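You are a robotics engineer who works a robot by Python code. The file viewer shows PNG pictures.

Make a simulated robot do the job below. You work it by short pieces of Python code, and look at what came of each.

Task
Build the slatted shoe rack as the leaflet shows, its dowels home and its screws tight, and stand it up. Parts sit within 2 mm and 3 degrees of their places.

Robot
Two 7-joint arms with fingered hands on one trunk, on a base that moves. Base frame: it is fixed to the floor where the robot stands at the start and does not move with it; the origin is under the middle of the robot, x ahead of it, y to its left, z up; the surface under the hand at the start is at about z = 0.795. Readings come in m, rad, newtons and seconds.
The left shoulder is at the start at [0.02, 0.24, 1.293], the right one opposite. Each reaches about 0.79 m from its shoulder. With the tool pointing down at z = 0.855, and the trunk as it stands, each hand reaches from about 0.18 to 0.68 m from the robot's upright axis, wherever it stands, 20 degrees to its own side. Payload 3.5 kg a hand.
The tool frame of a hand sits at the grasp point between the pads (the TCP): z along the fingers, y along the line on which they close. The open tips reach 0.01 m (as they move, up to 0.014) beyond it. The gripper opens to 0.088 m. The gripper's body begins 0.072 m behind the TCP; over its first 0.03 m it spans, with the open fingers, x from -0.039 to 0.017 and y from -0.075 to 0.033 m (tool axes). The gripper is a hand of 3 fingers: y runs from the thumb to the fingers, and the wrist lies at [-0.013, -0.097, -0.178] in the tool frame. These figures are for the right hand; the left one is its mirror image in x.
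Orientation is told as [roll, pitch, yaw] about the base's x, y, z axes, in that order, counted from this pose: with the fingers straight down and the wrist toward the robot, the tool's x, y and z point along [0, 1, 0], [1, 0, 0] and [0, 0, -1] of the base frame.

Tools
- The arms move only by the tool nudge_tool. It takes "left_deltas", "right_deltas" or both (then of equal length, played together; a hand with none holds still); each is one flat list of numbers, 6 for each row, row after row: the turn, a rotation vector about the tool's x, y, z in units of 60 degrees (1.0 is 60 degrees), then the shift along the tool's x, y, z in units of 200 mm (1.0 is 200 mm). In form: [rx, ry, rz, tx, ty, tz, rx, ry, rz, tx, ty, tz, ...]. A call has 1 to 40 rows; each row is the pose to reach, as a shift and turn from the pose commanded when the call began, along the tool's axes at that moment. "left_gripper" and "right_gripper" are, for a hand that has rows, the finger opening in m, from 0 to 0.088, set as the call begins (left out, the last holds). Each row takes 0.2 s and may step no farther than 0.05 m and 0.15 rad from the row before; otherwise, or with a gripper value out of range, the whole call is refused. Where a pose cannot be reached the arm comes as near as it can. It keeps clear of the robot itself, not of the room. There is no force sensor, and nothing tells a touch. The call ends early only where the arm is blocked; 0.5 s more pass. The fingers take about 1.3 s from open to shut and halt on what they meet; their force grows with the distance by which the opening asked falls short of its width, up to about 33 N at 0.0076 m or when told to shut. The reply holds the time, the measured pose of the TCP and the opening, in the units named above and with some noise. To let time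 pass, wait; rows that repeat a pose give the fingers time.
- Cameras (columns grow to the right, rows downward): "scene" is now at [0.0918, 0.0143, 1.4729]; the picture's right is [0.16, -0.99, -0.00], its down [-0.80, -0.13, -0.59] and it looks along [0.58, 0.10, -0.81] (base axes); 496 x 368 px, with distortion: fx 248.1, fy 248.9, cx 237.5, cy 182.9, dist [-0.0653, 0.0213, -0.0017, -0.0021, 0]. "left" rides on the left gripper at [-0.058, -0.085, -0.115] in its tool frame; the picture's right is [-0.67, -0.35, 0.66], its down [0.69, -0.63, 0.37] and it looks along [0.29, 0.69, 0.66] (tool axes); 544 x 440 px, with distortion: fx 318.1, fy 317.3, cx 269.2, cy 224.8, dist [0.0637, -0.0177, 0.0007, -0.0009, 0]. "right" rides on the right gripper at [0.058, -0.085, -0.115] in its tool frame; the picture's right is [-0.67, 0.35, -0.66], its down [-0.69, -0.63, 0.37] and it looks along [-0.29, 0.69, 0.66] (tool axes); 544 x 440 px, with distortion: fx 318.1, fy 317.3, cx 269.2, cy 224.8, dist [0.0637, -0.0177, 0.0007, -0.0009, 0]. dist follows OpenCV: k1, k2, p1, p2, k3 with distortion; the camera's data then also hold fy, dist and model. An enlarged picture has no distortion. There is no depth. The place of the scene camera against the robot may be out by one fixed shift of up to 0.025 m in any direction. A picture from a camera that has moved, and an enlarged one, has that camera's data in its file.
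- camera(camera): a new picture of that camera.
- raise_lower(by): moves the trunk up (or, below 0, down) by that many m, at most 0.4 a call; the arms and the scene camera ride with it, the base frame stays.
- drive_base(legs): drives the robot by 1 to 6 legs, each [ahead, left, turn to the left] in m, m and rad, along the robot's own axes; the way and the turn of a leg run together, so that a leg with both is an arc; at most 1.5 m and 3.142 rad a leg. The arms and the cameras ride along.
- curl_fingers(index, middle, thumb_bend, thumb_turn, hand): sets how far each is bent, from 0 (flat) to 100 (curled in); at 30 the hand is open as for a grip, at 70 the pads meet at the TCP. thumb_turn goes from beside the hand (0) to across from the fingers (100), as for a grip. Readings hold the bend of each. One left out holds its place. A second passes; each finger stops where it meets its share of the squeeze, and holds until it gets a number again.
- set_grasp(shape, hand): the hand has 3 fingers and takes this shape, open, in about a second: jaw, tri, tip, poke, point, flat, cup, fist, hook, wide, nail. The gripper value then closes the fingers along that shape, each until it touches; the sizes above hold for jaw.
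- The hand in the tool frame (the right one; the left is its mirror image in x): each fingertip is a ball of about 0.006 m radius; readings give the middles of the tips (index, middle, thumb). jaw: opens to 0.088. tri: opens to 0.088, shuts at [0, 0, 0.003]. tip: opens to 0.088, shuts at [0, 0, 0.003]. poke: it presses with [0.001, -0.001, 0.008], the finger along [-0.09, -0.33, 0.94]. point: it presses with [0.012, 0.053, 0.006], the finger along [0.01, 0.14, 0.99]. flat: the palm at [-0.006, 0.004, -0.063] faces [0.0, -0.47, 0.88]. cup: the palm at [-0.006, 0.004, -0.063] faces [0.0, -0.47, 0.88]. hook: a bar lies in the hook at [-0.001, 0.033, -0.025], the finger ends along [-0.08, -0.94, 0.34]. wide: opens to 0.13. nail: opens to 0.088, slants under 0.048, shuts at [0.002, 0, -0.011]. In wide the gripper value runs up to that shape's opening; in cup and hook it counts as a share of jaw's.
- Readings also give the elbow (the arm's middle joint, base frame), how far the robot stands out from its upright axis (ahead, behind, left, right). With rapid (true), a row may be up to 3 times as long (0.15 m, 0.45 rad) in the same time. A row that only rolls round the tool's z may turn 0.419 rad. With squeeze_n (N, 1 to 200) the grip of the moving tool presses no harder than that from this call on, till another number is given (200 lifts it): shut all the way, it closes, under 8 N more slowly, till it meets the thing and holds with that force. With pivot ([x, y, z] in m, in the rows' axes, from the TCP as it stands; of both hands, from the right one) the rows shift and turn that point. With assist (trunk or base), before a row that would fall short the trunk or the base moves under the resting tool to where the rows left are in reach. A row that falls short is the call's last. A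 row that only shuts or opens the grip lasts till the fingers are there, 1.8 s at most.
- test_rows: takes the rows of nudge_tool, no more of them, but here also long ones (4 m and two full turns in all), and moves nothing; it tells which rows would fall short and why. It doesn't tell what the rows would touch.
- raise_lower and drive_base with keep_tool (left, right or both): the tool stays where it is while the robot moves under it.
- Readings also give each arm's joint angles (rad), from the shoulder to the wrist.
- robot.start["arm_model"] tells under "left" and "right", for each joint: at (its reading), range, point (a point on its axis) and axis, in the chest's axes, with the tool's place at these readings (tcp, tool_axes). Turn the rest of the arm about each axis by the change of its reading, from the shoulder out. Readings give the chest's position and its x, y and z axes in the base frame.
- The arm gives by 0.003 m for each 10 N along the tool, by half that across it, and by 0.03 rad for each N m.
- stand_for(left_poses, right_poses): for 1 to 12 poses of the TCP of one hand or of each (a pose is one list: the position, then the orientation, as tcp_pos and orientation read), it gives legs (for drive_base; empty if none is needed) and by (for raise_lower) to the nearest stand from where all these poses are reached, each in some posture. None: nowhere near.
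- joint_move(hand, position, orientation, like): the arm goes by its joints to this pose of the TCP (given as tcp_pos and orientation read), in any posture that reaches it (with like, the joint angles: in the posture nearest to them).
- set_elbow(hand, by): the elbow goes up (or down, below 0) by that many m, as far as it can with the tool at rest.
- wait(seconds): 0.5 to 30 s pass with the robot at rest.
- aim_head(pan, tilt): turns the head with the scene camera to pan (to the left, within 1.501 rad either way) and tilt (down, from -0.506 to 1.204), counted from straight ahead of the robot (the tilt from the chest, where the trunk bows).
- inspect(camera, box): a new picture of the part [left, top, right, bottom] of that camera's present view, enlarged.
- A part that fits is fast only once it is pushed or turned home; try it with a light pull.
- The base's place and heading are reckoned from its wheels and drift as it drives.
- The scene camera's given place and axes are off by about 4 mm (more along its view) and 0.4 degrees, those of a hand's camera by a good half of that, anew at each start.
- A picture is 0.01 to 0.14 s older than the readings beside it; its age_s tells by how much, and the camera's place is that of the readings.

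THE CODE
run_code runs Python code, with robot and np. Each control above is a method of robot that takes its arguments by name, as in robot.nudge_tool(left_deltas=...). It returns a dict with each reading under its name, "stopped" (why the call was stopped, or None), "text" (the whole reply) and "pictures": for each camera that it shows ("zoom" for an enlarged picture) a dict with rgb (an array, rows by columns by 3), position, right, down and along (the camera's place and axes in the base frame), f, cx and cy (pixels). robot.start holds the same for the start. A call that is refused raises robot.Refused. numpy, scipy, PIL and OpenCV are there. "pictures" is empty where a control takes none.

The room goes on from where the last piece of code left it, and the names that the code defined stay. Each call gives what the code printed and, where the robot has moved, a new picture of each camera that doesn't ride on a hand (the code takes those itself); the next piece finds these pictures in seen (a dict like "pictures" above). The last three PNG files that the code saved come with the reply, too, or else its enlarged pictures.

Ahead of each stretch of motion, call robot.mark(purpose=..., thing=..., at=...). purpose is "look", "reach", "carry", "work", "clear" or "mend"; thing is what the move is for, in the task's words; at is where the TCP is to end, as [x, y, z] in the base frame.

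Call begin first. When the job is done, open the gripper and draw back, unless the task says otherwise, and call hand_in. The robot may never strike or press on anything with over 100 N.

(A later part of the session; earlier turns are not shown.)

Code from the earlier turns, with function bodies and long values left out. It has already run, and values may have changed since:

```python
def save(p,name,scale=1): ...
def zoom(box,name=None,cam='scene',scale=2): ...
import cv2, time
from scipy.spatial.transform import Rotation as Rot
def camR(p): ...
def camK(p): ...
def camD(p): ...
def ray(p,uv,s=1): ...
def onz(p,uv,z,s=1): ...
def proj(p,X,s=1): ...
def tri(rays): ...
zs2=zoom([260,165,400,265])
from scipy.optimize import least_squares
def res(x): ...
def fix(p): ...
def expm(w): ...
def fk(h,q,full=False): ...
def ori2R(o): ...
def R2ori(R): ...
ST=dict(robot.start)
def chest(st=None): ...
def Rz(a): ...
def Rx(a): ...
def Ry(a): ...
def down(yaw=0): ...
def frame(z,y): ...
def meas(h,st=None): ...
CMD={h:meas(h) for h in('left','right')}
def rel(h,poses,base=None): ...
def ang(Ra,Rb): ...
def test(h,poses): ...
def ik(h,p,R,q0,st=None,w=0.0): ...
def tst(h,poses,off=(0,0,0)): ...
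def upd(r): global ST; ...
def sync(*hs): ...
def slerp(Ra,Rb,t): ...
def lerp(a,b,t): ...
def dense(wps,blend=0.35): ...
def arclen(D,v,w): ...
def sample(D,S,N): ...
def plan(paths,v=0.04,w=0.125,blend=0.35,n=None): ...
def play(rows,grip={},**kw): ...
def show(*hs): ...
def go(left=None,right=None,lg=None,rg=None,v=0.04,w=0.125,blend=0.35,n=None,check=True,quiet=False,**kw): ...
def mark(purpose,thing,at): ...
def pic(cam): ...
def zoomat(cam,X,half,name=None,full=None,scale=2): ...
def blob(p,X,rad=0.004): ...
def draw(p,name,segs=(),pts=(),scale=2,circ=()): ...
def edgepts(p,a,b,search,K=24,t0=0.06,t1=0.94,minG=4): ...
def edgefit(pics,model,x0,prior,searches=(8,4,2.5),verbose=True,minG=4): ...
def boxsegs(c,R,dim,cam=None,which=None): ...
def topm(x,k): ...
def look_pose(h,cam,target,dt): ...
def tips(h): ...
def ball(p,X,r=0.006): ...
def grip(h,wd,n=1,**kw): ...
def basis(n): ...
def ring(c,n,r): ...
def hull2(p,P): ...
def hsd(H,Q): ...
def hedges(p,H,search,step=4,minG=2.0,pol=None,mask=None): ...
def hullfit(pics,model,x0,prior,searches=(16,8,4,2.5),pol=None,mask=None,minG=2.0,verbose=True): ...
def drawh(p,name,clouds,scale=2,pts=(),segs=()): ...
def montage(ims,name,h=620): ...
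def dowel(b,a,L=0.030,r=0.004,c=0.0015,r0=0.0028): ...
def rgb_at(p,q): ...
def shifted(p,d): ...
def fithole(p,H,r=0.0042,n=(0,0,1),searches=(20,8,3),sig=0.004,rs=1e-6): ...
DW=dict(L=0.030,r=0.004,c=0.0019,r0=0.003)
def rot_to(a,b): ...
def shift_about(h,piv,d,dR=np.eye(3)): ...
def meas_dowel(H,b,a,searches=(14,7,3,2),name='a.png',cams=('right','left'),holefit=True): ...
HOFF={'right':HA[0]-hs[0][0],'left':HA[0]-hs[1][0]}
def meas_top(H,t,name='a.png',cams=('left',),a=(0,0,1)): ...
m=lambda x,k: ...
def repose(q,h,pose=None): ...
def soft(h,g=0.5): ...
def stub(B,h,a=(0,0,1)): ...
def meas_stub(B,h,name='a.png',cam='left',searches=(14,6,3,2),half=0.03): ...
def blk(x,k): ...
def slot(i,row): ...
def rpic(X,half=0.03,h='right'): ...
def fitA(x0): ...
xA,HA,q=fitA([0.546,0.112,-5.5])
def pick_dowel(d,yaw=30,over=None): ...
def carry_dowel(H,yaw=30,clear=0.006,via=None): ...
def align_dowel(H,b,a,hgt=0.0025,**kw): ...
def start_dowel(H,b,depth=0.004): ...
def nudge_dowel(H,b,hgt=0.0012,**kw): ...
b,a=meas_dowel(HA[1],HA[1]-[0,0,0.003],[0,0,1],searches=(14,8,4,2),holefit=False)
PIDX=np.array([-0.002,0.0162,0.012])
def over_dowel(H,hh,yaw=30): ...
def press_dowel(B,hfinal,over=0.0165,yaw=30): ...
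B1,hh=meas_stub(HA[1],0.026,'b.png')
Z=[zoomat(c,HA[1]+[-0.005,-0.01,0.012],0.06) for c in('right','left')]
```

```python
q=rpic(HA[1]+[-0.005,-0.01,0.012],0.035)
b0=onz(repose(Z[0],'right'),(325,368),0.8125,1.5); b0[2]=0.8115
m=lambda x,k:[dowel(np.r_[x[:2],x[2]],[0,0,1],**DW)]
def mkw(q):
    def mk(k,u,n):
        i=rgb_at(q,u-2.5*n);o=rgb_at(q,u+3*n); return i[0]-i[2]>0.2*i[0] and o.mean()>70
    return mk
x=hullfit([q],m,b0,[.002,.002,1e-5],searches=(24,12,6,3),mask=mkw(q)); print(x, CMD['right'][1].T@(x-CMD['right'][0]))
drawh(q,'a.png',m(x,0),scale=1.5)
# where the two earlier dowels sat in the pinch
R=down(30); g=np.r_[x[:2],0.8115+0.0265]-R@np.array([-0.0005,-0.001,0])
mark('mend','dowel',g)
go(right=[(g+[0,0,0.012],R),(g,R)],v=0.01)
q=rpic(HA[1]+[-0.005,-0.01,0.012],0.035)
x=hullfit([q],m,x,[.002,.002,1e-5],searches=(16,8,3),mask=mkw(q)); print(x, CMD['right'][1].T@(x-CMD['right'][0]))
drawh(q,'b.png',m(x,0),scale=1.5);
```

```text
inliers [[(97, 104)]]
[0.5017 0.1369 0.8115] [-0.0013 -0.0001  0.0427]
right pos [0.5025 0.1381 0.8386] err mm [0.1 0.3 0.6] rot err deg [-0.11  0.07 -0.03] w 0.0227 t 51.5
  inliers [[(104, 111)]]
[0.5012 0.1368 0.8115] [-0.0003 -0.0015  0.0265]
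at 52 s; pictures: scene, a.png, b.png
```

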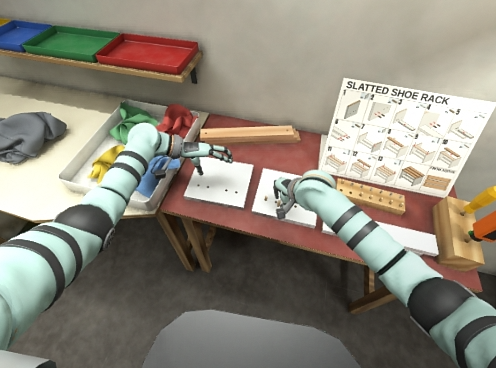

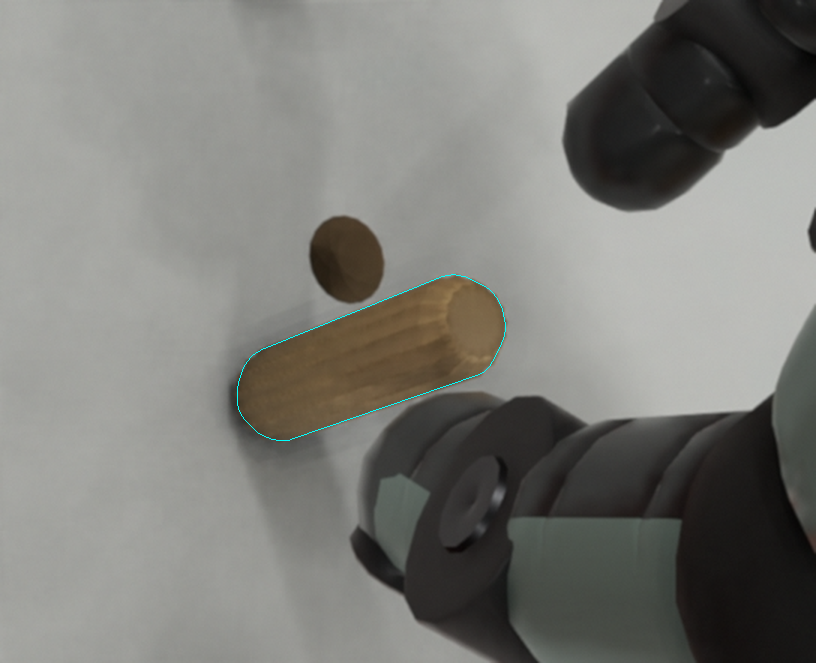

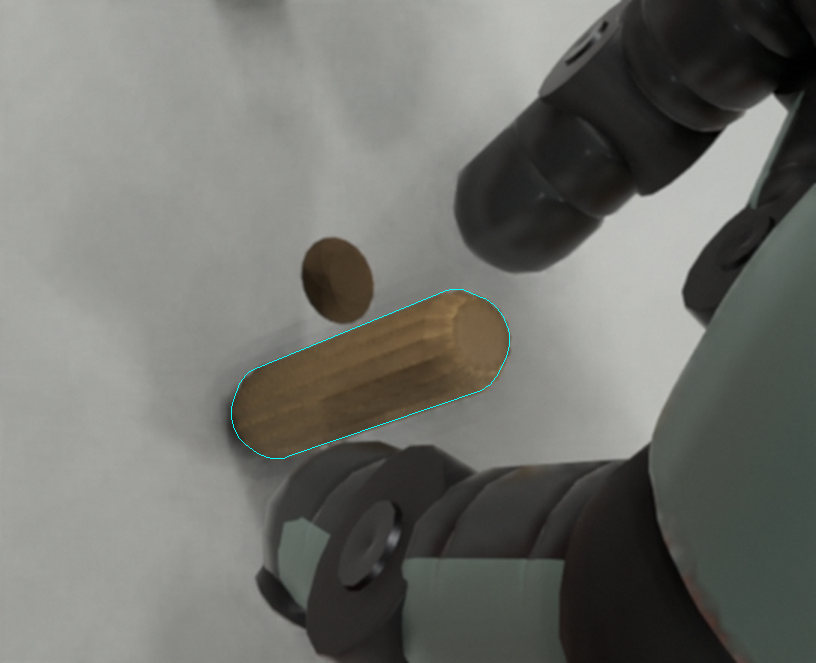

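```python
grip('right',0.0,n=2,squeeze_n=7)
q=rpic(HA[1]+[-0.005,-0.01,0.012],0.035); save(q,'b.png',1.5)
hq,_=fithole(q,HA[1]+[0,-0.001,0],0.004); print(hq)
pc,Rc=CMD['right']; d=hq-x; d[2]=0
mark('carry','dowel',pc+d+[0,0,0.004])
go(right=[(pc+[0,0,0.006],Rc),(pc+d+[0,0,0.005],Rc)],v=0.006)
b,a=meas_dowel(HA[1],HA[1]+[0,0,0.005],[0,0,1],searches=(30,14,7,3,2))
```

```text
right pos [0.5024 0.1379 0.8386] err mm [0.  0.1 0.6] rot err deg [-0.11  0.07 -0.03] w 0.005 t 53.3
[[0.0014, 0.007, 0.0028], [-0.0068, -0.0036, -0.0447], [-0.0002, -0.0091, 0.0023]] [69.0, 97.0, 67.0, 100.0]
  inliers [[(34, 34)]]
[0.5148 0.1451 0.8115]
right pos [0.5166 0.146  0.8431] err mm [ 0.6 -0.1  0.1] rot err deg [-0.12 -0.14  0.02] w 0.0061 t 54.8
  inliers [[(29, 29)]]
  hole shift right [-0.2439 -1.1527]
  inliers [[(33, 33)]]
  hole shift left [ 0.0024 -0.2876]
  inliers [[(108, 110)], [(107, 108)]]
tip - hole mm [-0.63  0.09  5.45] tilt deg [2.  0.9]
at 55 s; pictures: scene, b.png, a.png
```

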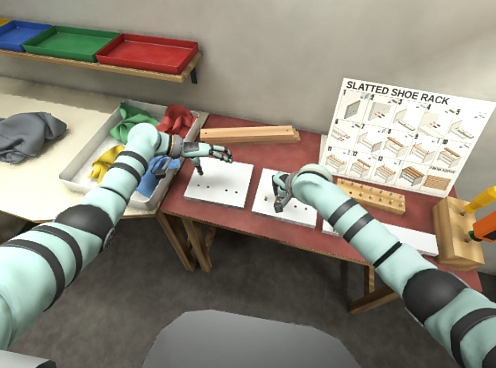

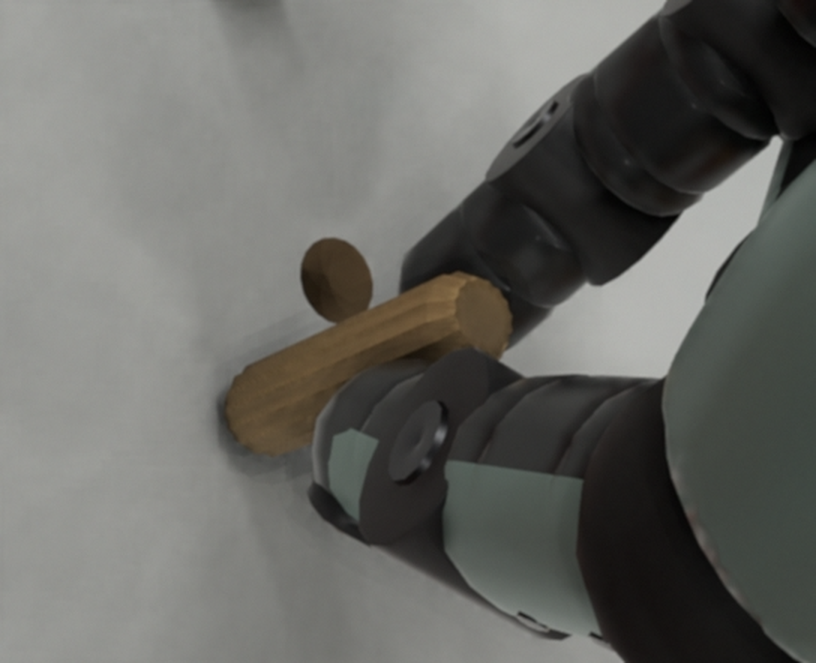

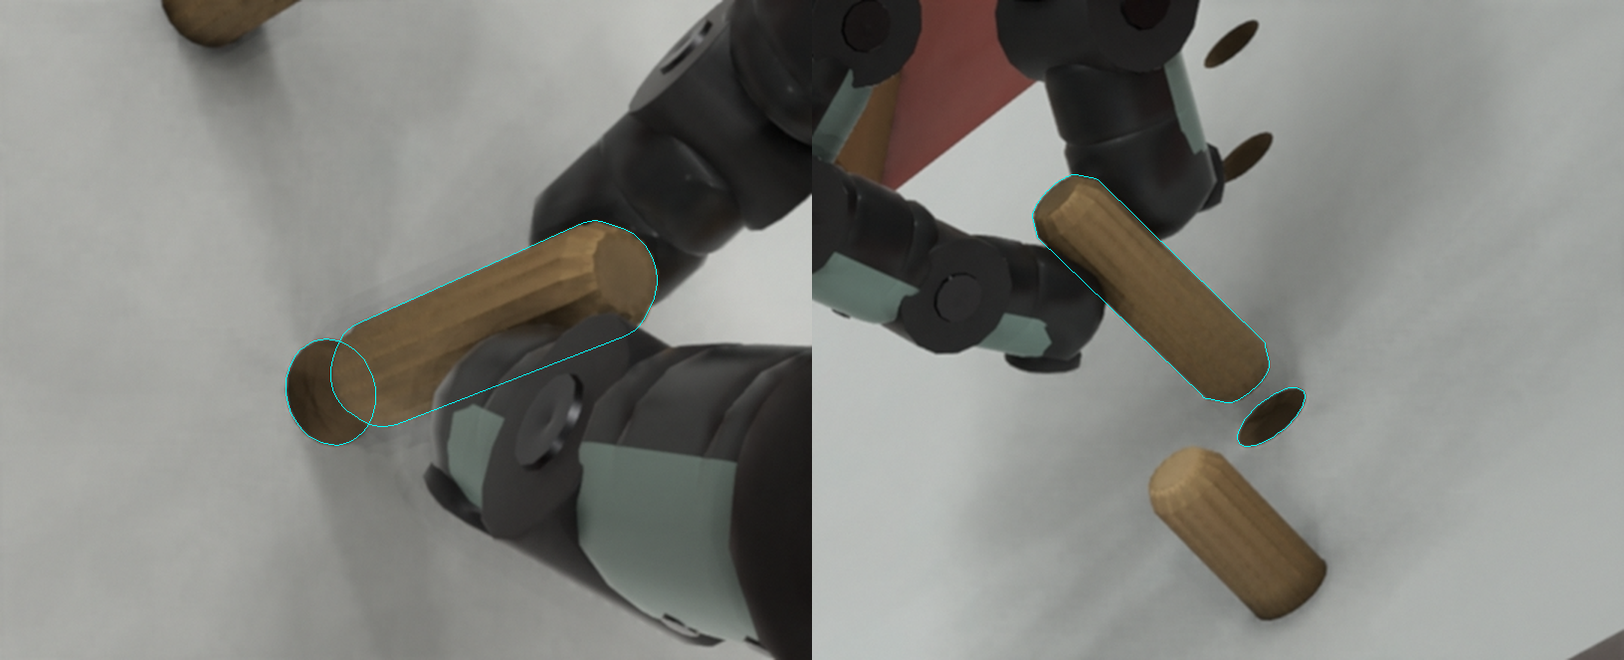

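```python
def start_dowel(H,b,a=(0,0,1),depth=0.006):
    d=H-b; dz=d[2]-depth; dR=rot_to(a,[0,0,1]); pc,Rc=shift_about('right',b,[d[0],d[1],0],dR)
    mark('work','dowel',pc+[0,0,dz])
    zs=[d[2]*0.3,d[2]*0.7,d[2]-0.001,d[2]-0.003,d[2]-0.005,dz]
    play({'right':[(pc+[0,0,z],Rc) for z in zs]}); show('right')
start_dowel(HA[1],b,a)
B1,hh=meas_stub(HA[1],0.0265,'b.png')
```

```text
right pos [0.5161 0.1449 0.8328] err mm [ 0.4 -0.7  1.1] rot err deg [-0.22 -0.07  0.01] w 0.0041 t 56.5
  inliers [[(97, 99)]]
base [0.513  0.1471 0.8115] stands out mm 27.13
at 56 s; pictures: scene, b.png
```

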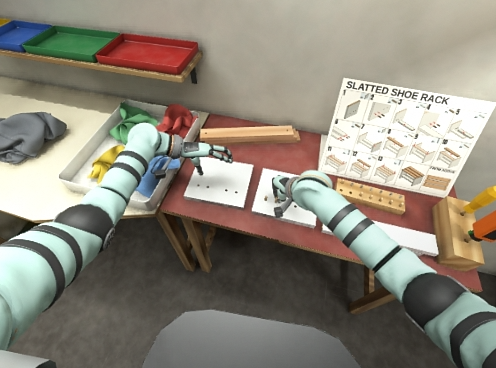

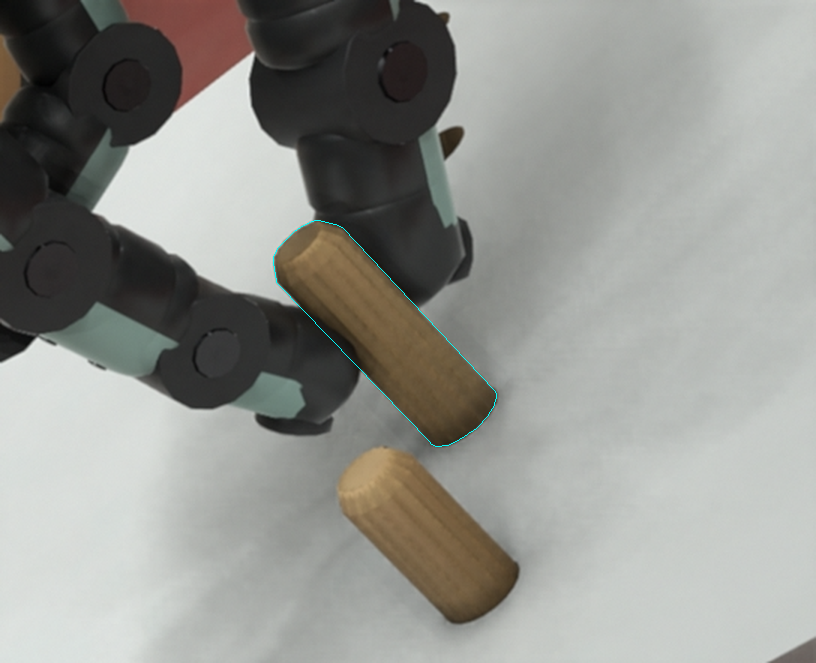

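```python
def over_dowel(H,hh,yaw=30,cam2='left'):
    pc,Rc=CMD['right']; R=down(yaw); top=pc+Rc@np.array([-0.0007,-0.001,-0.0032-0.003]); top[2]=H[2]+hh
    tg=top-R@PIDX+[0,0,0.003]; mark('reach','dowel',tg)
    grip('right',0.02,n=1,squeeze_n=30)
    go(right=[(np.r_[pc[:2],tg[2]+0.004],R),(tg,R)],v=0.012,blend=0.3); soft('right',0.3)
    q=rpic(H+[0,0,0.014]); B=np.r_[top[:2],H[2]]
    m=lambda x,k:[stub(B+[x[0],x[1],0],x[2])]
    x=hullfit([q],m,[0,0,hh],[.002,.002,.001],searches=(24,12,6,3),mask=mkw(q))
    B=B+[x[0],x[1],0]; pc,Rc=CMD['right']; print('dowel in tool',Rc.T@(B+[0,0,x[2]]-pc),'h',x[2])
    ql=zoomat(cam2,H+[0,0,0.018],0.03)
    montage([drawh(q,None,m(x,0),scale=1.5),draw(ql,None,scale=1.5)],'a.png',h=660)
    return B
B=over_dowel(HA[1],hh)
```

```text
right pos [0.5156 0.1455 0.8308] err mm [-0.1 -0.1 -0.9] rot err deg [-0.22 -0.07  0.01] w 0.0194 t 58.0
[[-0.0007, 0.016, 0.0047], [-0.0067, -0.0046, -0.0413], [-0.0006, -0.017, 0.0019]] [60.0, 94.0, 60.0, 100.0]
right pos [0.4993 0.1406 0.8531] err mm [-0.7  2.6 -0.5] rot err deg [-0.28 -0.09 -0.03] w 0.0197 t 59.5
  inliers [[(109, 116)]]
dowel in tool [-0.0014  0.0165  0.0144] h 0.027585925544839855
at 60 s; pictures: scene, a.png
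```

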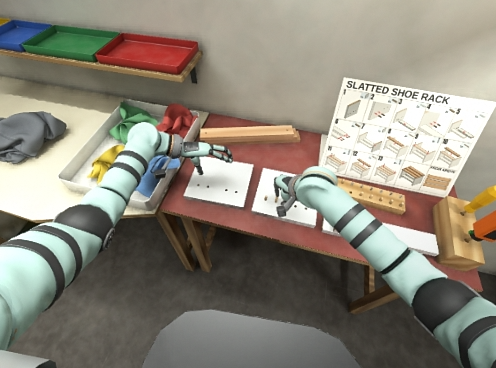

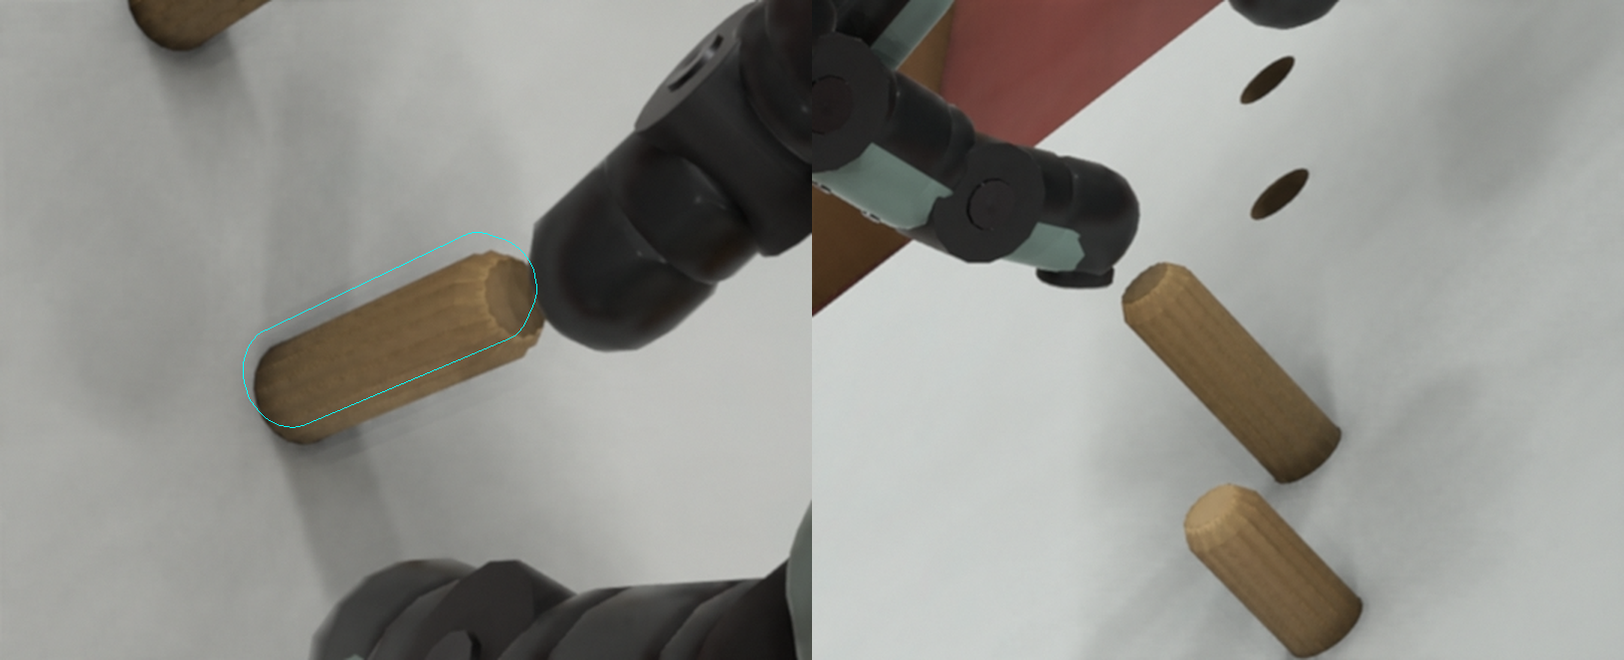

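```python
press_dowel(B,0.018,over=0.0165)
B1,hh=meas_stub(HA[1],0.0182,'b.png',searches=(8,4,2))
```

```text
right pos [0.5023 0.1413 0.8394] err mm [ 2.6  1.8 14.4] rot err deg [ 0.57 -1.28 -0.03] w 0.021 t 62.0
  inliers [[(29, 36)]]
base [0.513  0.1457 0.8115] stands out mm 16.07
at 62 s; pictures: scene, b.png
```

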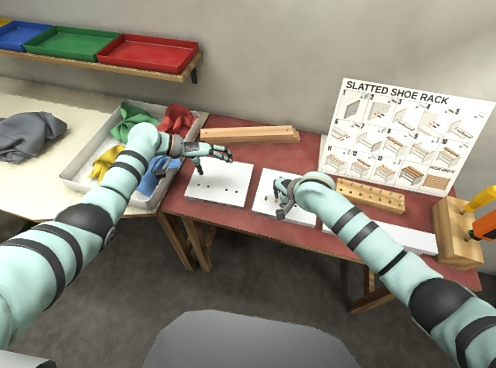

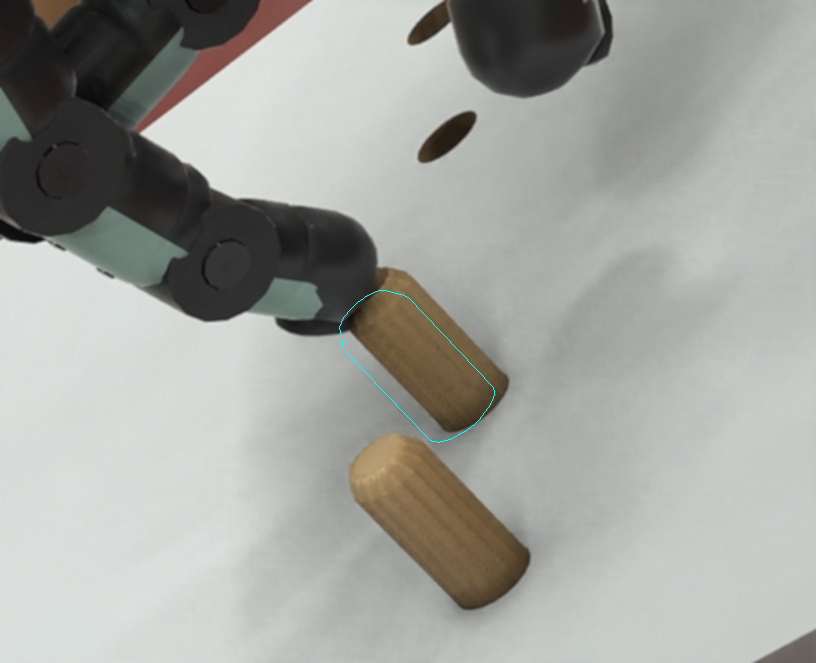

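```python
pc,Rc=CMD['right']
RLC=np.array([0.452,-0.168,0.819]); Rr=down(-6.3)
app=RLC+Rr@np.array([0.0265,0,0])+[0,0,0.06]
mark('reach','rail',app)
go(right=[(pc+[0,0,0.06],Rc),(app+[0,0.03,0.02],Rr),(app,Rr)]); soft('right')
upd(robot.set_grasp(shape='jaw',hand='right'))
for H in HA[:2]: meas_stub(H,0.018,None,searches=(20,10,5,2))
zs=zoomat('scene',RLC+[0,0.03,0],0.2,'a.png'); zl=zoomat('left',RLC+[0.01,0.15,0],0.06,'b.png'); f=pic('right'); save(f,'c.png',2)
```

```text
right pos [ 0.4526 -0.1409  0.88  ] err mm [-2.3  0.8  1. ] rot err deg [-0.06  0.01  0.17] w 0.023 t 65.1
  inliers [[(89, 89)]]
base [0.5159 0.1781 0.8115] stands out mm 18.19
  inliers [[(82, 82)]]
base [0.5128 0.1458 0.8115] stands out mm 18.17
at 66 s; pictures: scene, a.png, b.png, c.png
```

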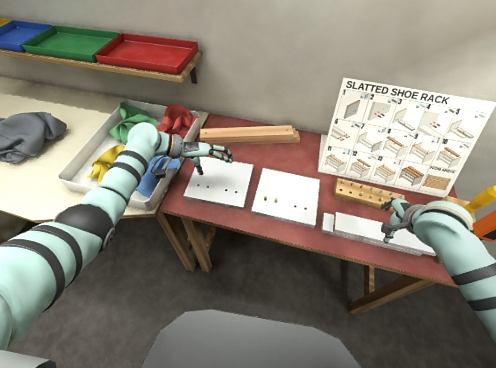

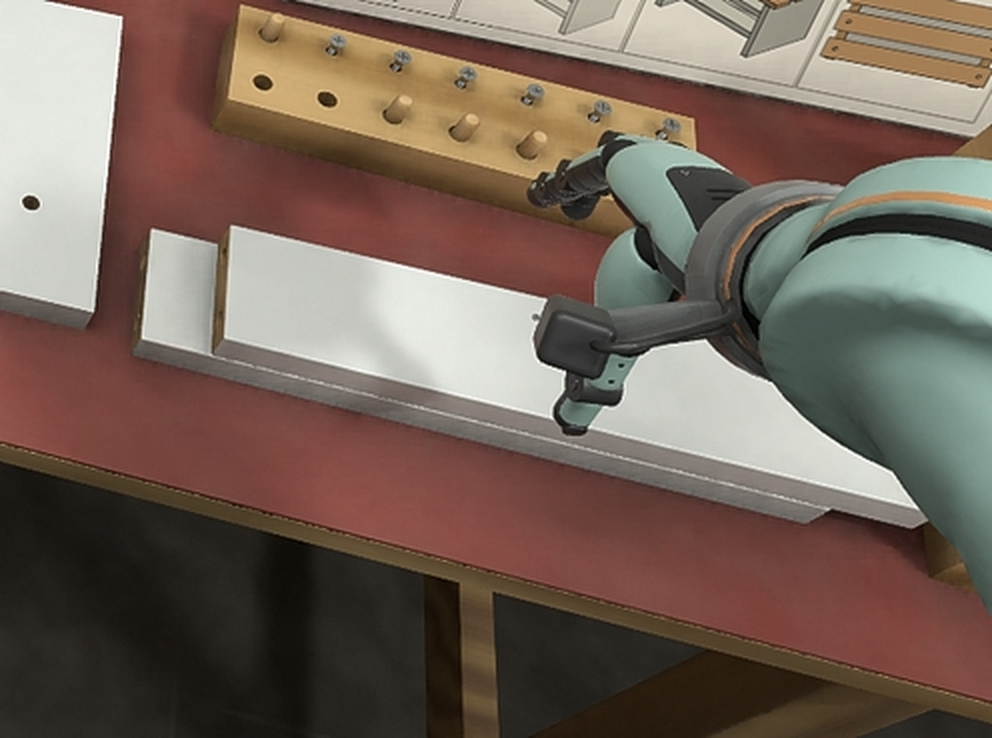

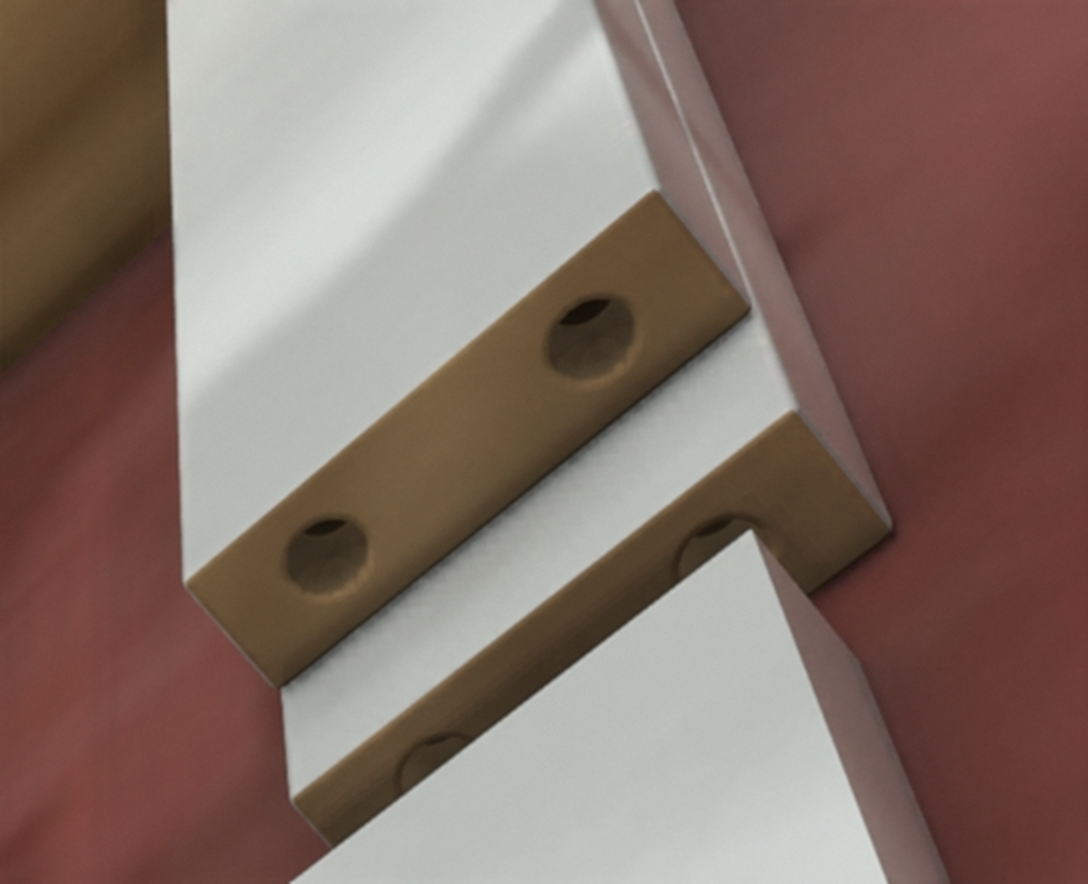

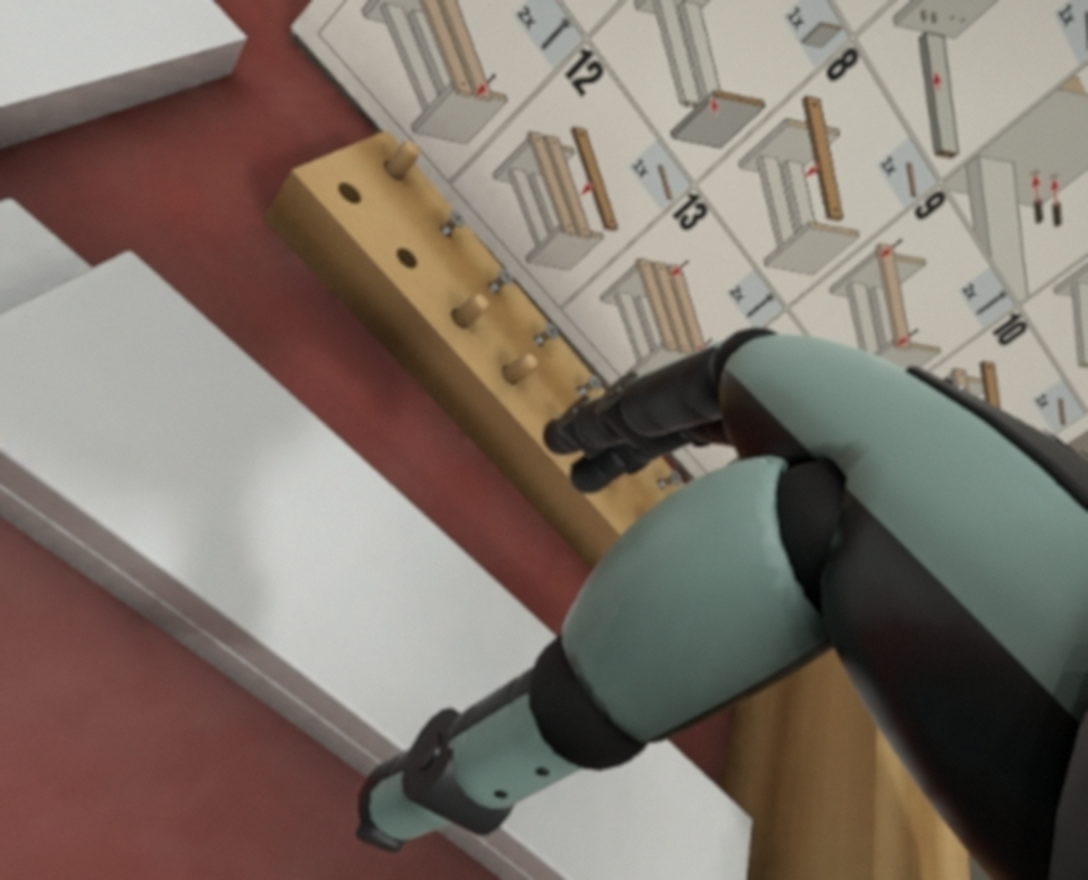

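```python
fr=repose(f,'right')
def railm(x,k): return boxsegs(np.r_[x[0],x[1],0.8195],Rz(x[2]),[x[3],x[4],0.016],which=lambda ax,m:m[2]>0)
xr=edgefit([fr],railm,[0.452,-0.168,-6.3,0.058,0.283],[.01,.01,2,.002,.004],searches=(12,5,2.5)); print('right cam',xr)
draw(fr,'a.png',railm(xr,0))
xs=edgefit([fix(zs2)],railm,[0.452,-0.165,-6.3,0.058,0.283],[.01,.01,2,.002,.004],searches=(12,5,2.5)); print('scene at start',xs)
# end face, from the left camera: homography from its four corners
c=np.float32([(186,584),(656,189),(750,309),(279,689)]); W=xs[3]*1000
Hh=cv2.getPerspectiveTransform(c,np.float32([(-W/2,8),(W/2,8),(W/2,-8),(-W/2,-8)]))
print(cv2.perspectiveTransform(np.float32([[(327,556),(590,337)]]),Hh))
```

```text
0/0:n7 -0.0 0/1:n14 -0.1 0/2:n15 +0.0 0/3:n20 -0.0
right cam [ 0.454  -0.1679 -6.4332  0.0596  0.2876]
0/0:n24 +0.0 0/1:n24 -0.0 0/2:n24 +0.0 0/3:n24 -0.0
scene at start [ 0.4521 -0.1646 -6.3943  0.0586  0.2825]
[[[-16.5485   0.2877]
  [ 16.3925   0.4776]]]
at 66 s; pictures: a.png
```

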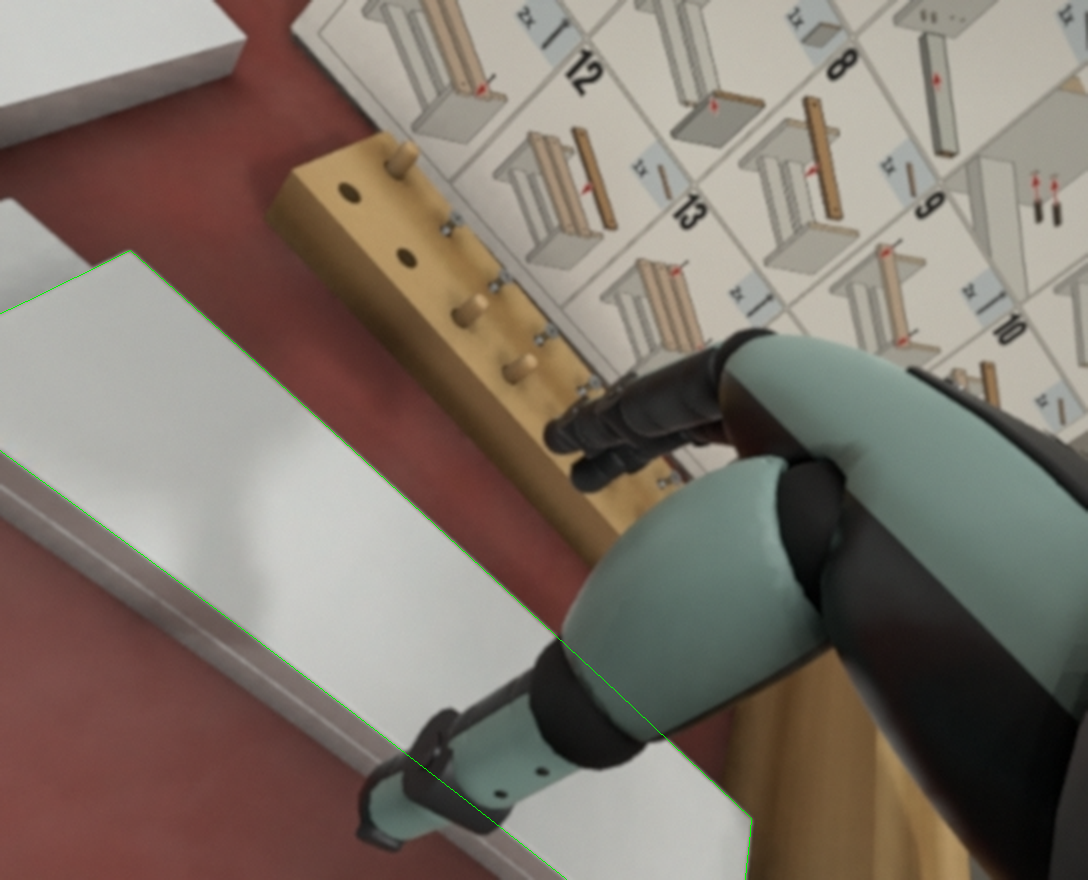

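```python
ql=shifted(zoomat('left',[0.52,0.2,0.805],0.11),HOFF['left']); qs=zoomat('scene',[0.546,0.113,0.8115],0.15)
for q in (ql,qs):
    m=lambda x,k:boxsegs(np.r_[x[0],x[1],0.8115-x[3]/2],Rz(x[2]),[x[4],x[5],x[3]],cam=q['position'])
    x=edgefit([q],m,np.r_[xA,0.017,0.172,0.192],[.003,.003,1,.002,.002,.002],searches=(10,5,2.5),minG=1.0); print(x)
    draw(q,'a.png' if q is ql else 'b.png',m(x,0))
# rail end face in the left camera, scale from the 32 mm hole pitch
obs=np.array([(186,584),(656,189),(750,309),(279,689),(327,556),(590,337)],float)
def f(x):
    R=Rz(-6.4); P=np.array([(x[3]/2,0,x[4]/2),(-x[3]/2,0,x[4]/2),(-x[3]/2,0,-x[4]/2),(x[3]/2,0,-x[4]/2),(0.016,0,0),(-0.016,0,0)])@R.T+x[:3]
    return (proj(zl,P,2)-obs).ravel()
s=least_squares(f,[0.467,-0.027,0.82,0.058,0.016],x_scale=0.001); print(s.x,f(s.x))
```

```text
0/0:n20 -0.0 0/1:n24 +0.1 0/2:n24 +0.1 0/3:n22 -0.0 0/4:n17 +0.0 0/5:n24 -0.3 0/7:n24 -0.0 0/8:n24 -0.2
[ 0.546   0.1113 -5.6238  0.018   0.1722  0.1937]
0/0:n24 -0.2 0/1:n24 +0.0 0/2:n24 -0.0 0/3:n24 +0.0 0/4:n24 -0.0 0/5:n24 +0.1 0/6:n24 +0.0
[ 0.5458  0.1133 -5.7551  0.018   0.1722  0.1921]
[ 0.4694 -0.0236  0.8228  0.0569  0.0168] [-0.8898 -1.5402 -0.7798 -0.0694  0.2832 -0.3857 -1.7297 -1.4763  0.6001  0.5553  2.3822  2.7488]
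at 66 s; pictures: a.png, b.png
```

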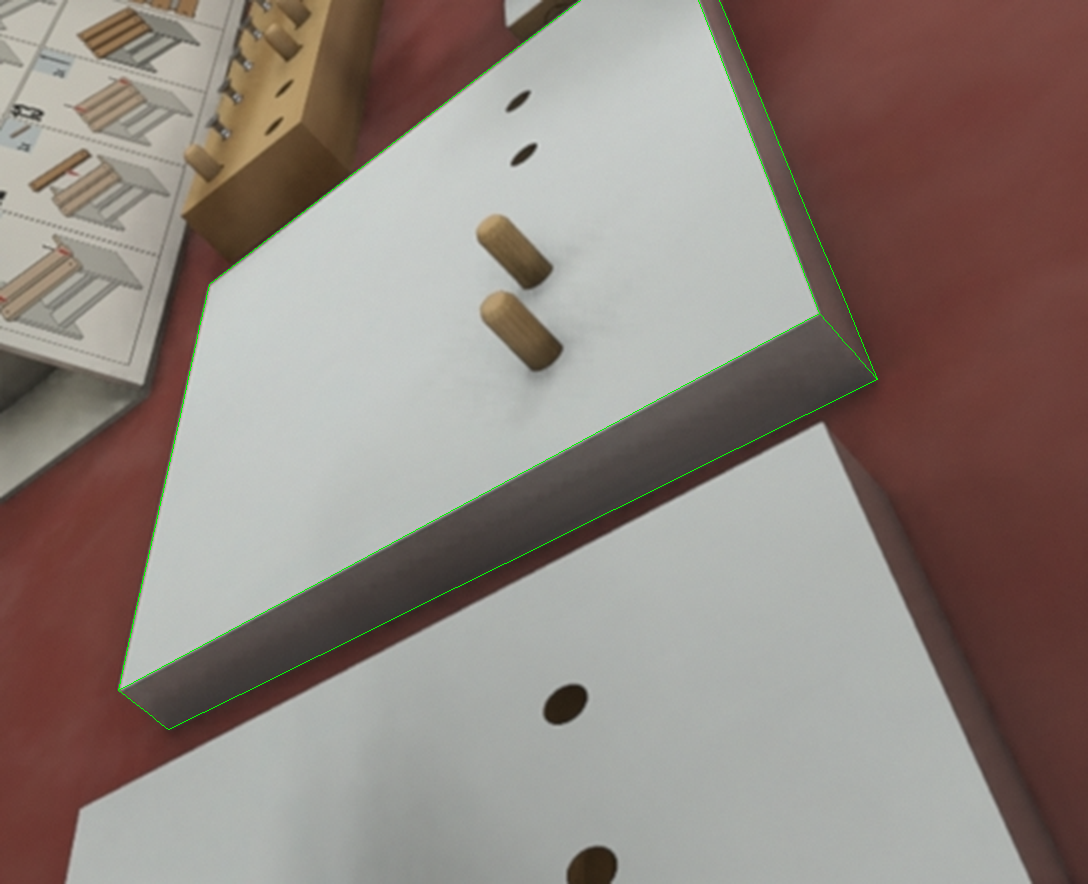

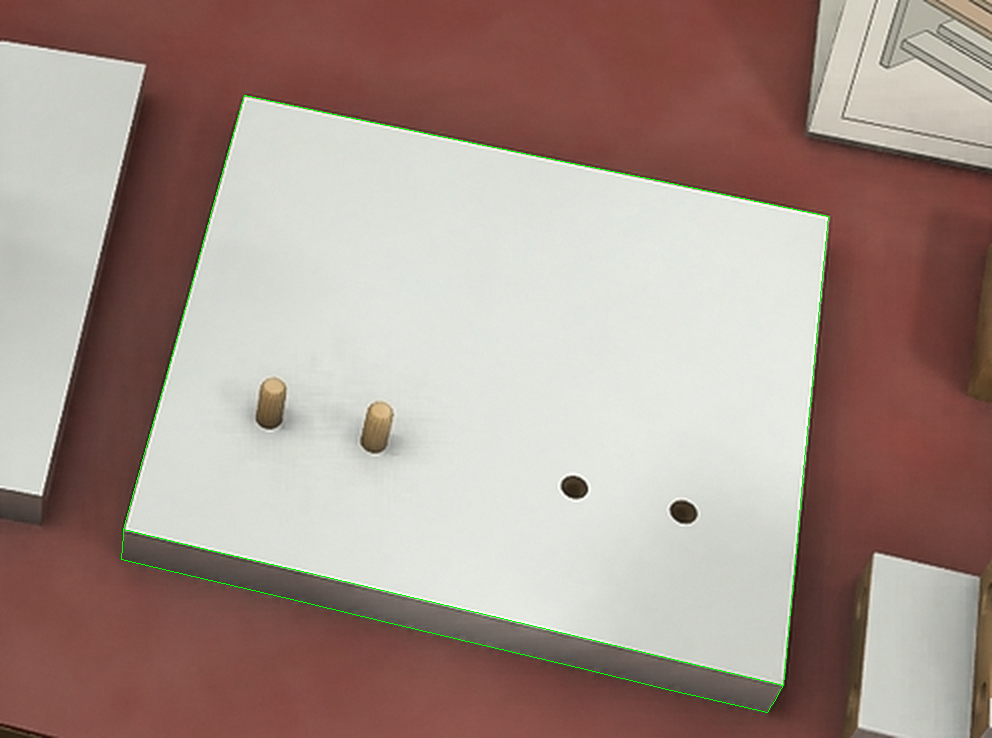

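```python
zl=zoomat('left',RLC+[0.017,0.145,0],0.05)
def endm(x,k):
    R=Rz(-6.4); P=np.array([(x[2]/2,0,x[3]/2),(-x[2]/2,0,x[3]/2),(-x[2]/2,0,-x[3]/2),(x[2]/2,0,-x[3]/2)])@R.T+np.array([x[0],Y0,x[1]])
    return [(P[i],P[(i+1)%4]) for i in range(4)]
Y0=-0.027
x=edgefit([zl],endm,[0.4695,0.8215,0.0575,0.017],[.002,.002,.002,.002],searches=(10,5,2.5),minG=1.0); print(x)
n=Rz(-6.4)@np.array([0,1,0]); c=np.array([x[0],Y0,x[1]]); ex=Rz(-6.4)@np.array([1,0,0])
hm=lambda y,k:[ring(c+ex*y[0]+[0,0,y[1]],n,y[4]),ring(c+ex*y[2]+[0,0,y[3]],n,y[4])]
y=hullfit([zl],hm,[0.016,0,-0.016,0,0.004],[.001]*4+[.0005],searches=(8,4,2),minG=0.8); print(y*1000)
drawh(zl,'a.png',hm(y,0),segs=endm(x,0));
```

```text
0/0:n24 +0.0 0/1:n24 +0.0 0/2:n24 -0.0 0/3:n24 +0.0
[0.4694 0.8216 0.0575 0.0175]
  inliers [[(33, 33), (33, 36)]]
[ 16.1402   0.4791 -16.0213   0.4519   4.2564]
at 66 s; pictures: a.png
```

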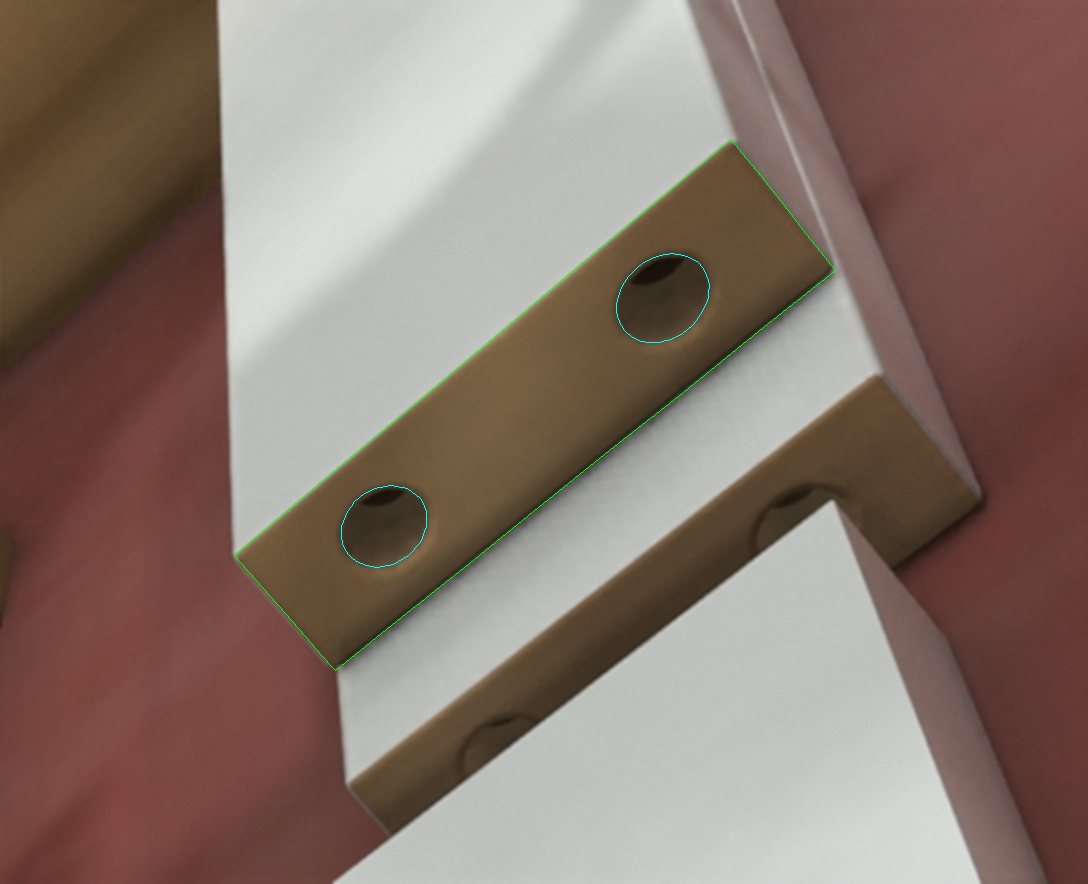

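```python
RAIL=(0.018,0.058,0.281)
def railm(x,k): return boxsegs(np.r_[x[0],x[1],x[3]],Rz(x[2]),[0.058,0.281,0.018],which=lambda ax,m:m[2]>0)
xr=edgefit([fr],railm,[0.453,-0.167,-6.4,0.822],[.01,.01,2,.004],searches=(12,5,2.5)); print(xr)
Rr=down(xr[2]); g=np.r_[xr[:2],0.8268]+Rr@np.array([0.1405-0.115,0,0])
mark('reach','rail',g)
go(right=[(g+[0,0,0.02],Rr),(g,Rr)],rg=0.078,v=0.02)
grip('right',0.0,n=2,squeeze_n=33)
f=pic('right'); save(f,'a.png',2); zl=zoomat('left',g,0.07,'b.png')
```

```text
0/0:n7 +0.1 0/1:n14 -0.2 0/2:n15 +0.2 0/3:n20 -0.1
[ 0.4522 -0.1658 -6.4092  0.8224]
right pos [ 0.4547 -0.1416  0.8285] err mm [-0.4 -1.2  1.7] rot err deg [ 0.01  0.06 -0.24] w 0.0768 t 67.7
right pos [ 0.4546 -0.1419  0.828 ] err mm [-0.5 -1.5  1.2] rot err deg [ 0.02  0.17 -0.24] w 0.0429 t 69.6
[[0.0048, 0.0308, 0.0032], [-0.0087, 0.0319, 0.0028], [-0.0004, -0.0317, 0.0033]] [47.0, 47.0, 54.0, 100.0]
at 70 s; pictures: scene, a.png, b.png
```

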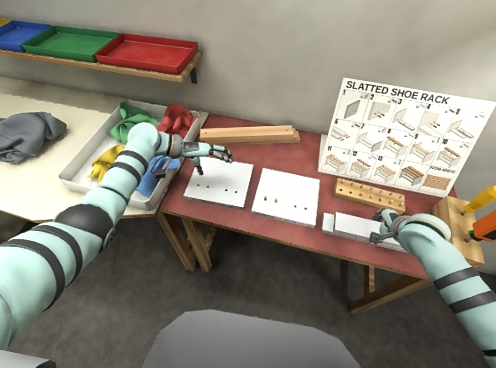

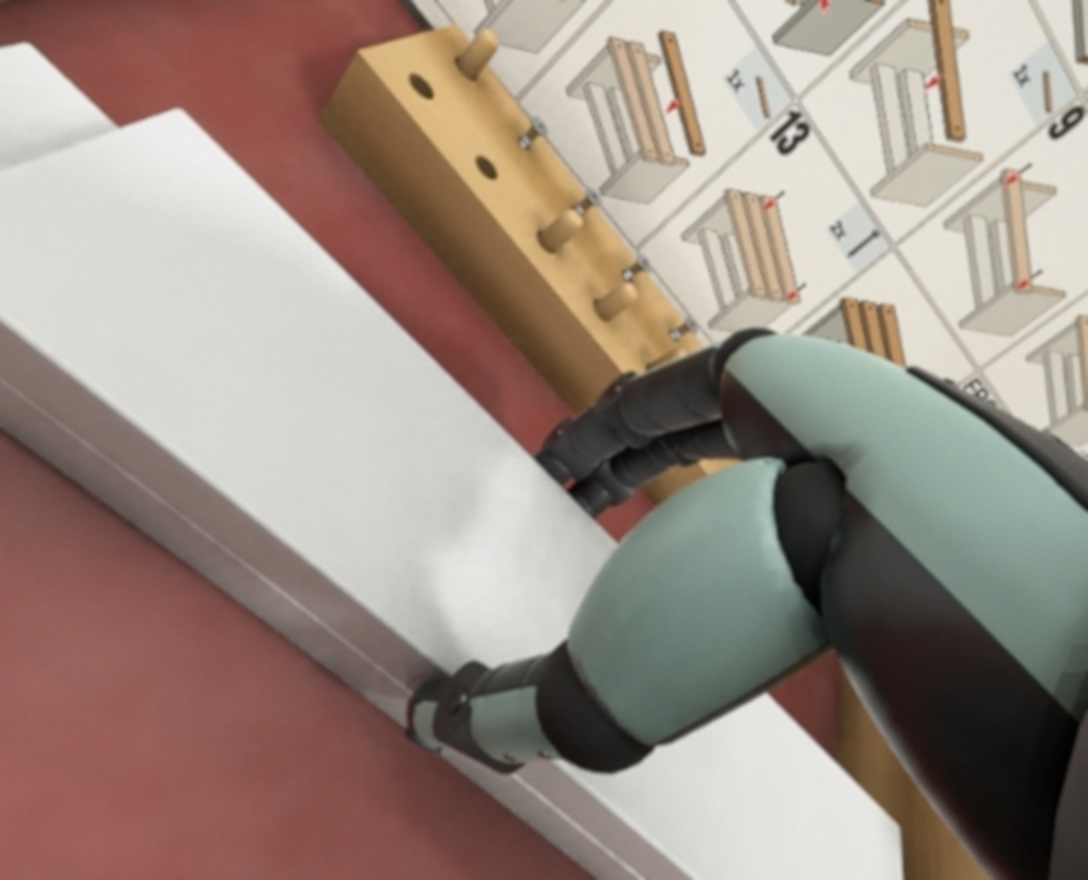

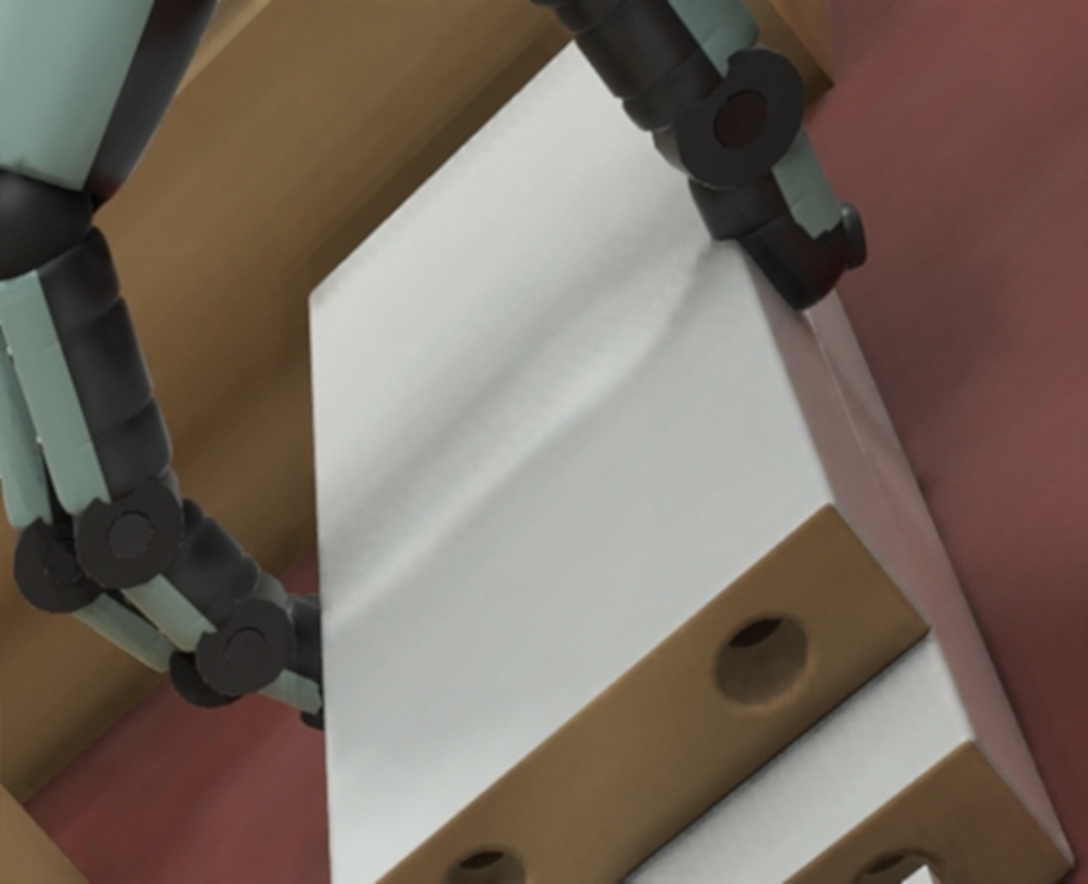

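```python
def inhand(x):  # rail pose in the tool frame -> centre, R (axes: length, width, thickness)
    return np.array(x[:3]),Rot.from_rotvec(x[3:6]).as_matrix()
def rail_world(x,pose):
    c,R=inhand(x); return pose[0]+pose[1]@c,pose[1]@R
RD3=(0.281,0.058,0.018)
def fit_inhand(x0,name,searches=(10,5,2.5)):
    q=repose(pic('right'),'right')
    def m(x,k):
        c,R=rail_world(x,CMD['right']); return boxsegs(c,R,RD3,cam=q['position'])
    x=edgefit([q],m,x0,[.003,.003,.003,.05,.05,.05],searches=searches); print(np.round(x[:3]*1000,1),np.round(np.degrees(x[3:]),2))
    if name: draw(q,name,m(x,0))
    return x
xh=fit_inhand([-0.0255,0,0.005,0,0,0],None)
pc,Rc=CMD['right']; mark('carry','rail',pc+[0,0.01,0.05])
go(right=[(pc+[0,0.003,0.02],Rc),(pc+[0,0.012,0.05],Rc)],v=0.015)
xh=fit_inhand(xh,'a.png'); print(ST['right_fingertips'])
```

```text
0/0:n13 -0.0 0/1:n14 +0.2 0/2:n18 -0.0 0/3:n5 -0.0 0/4:n16 -0.0
[-25.3  -1.4   3.2] [-0.46  0.   -0.46]
right pos [ 0.4553 -0.1282  0.876 ] err mm [ 0.2  0.2 -0.8] rot err deg [ 0.12  0.04 -0.24] w 0.0424 t 71.0
0/0:n13 +0.0 0/1:n16 -0.1 0/2:n18 +0.1 0/3:n5 -0.0 0/4:n13 +0.0
[-23.7  -0.4   5.9] [-1.84  3.09 -0.07]
[[0.0048, 0.0308, 0.0032], [-0.0087, 0.0319, 0.0028], [-0.0004, -0.0317, 0.0033]]
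at 71 s; pictures: scene, a.png
```

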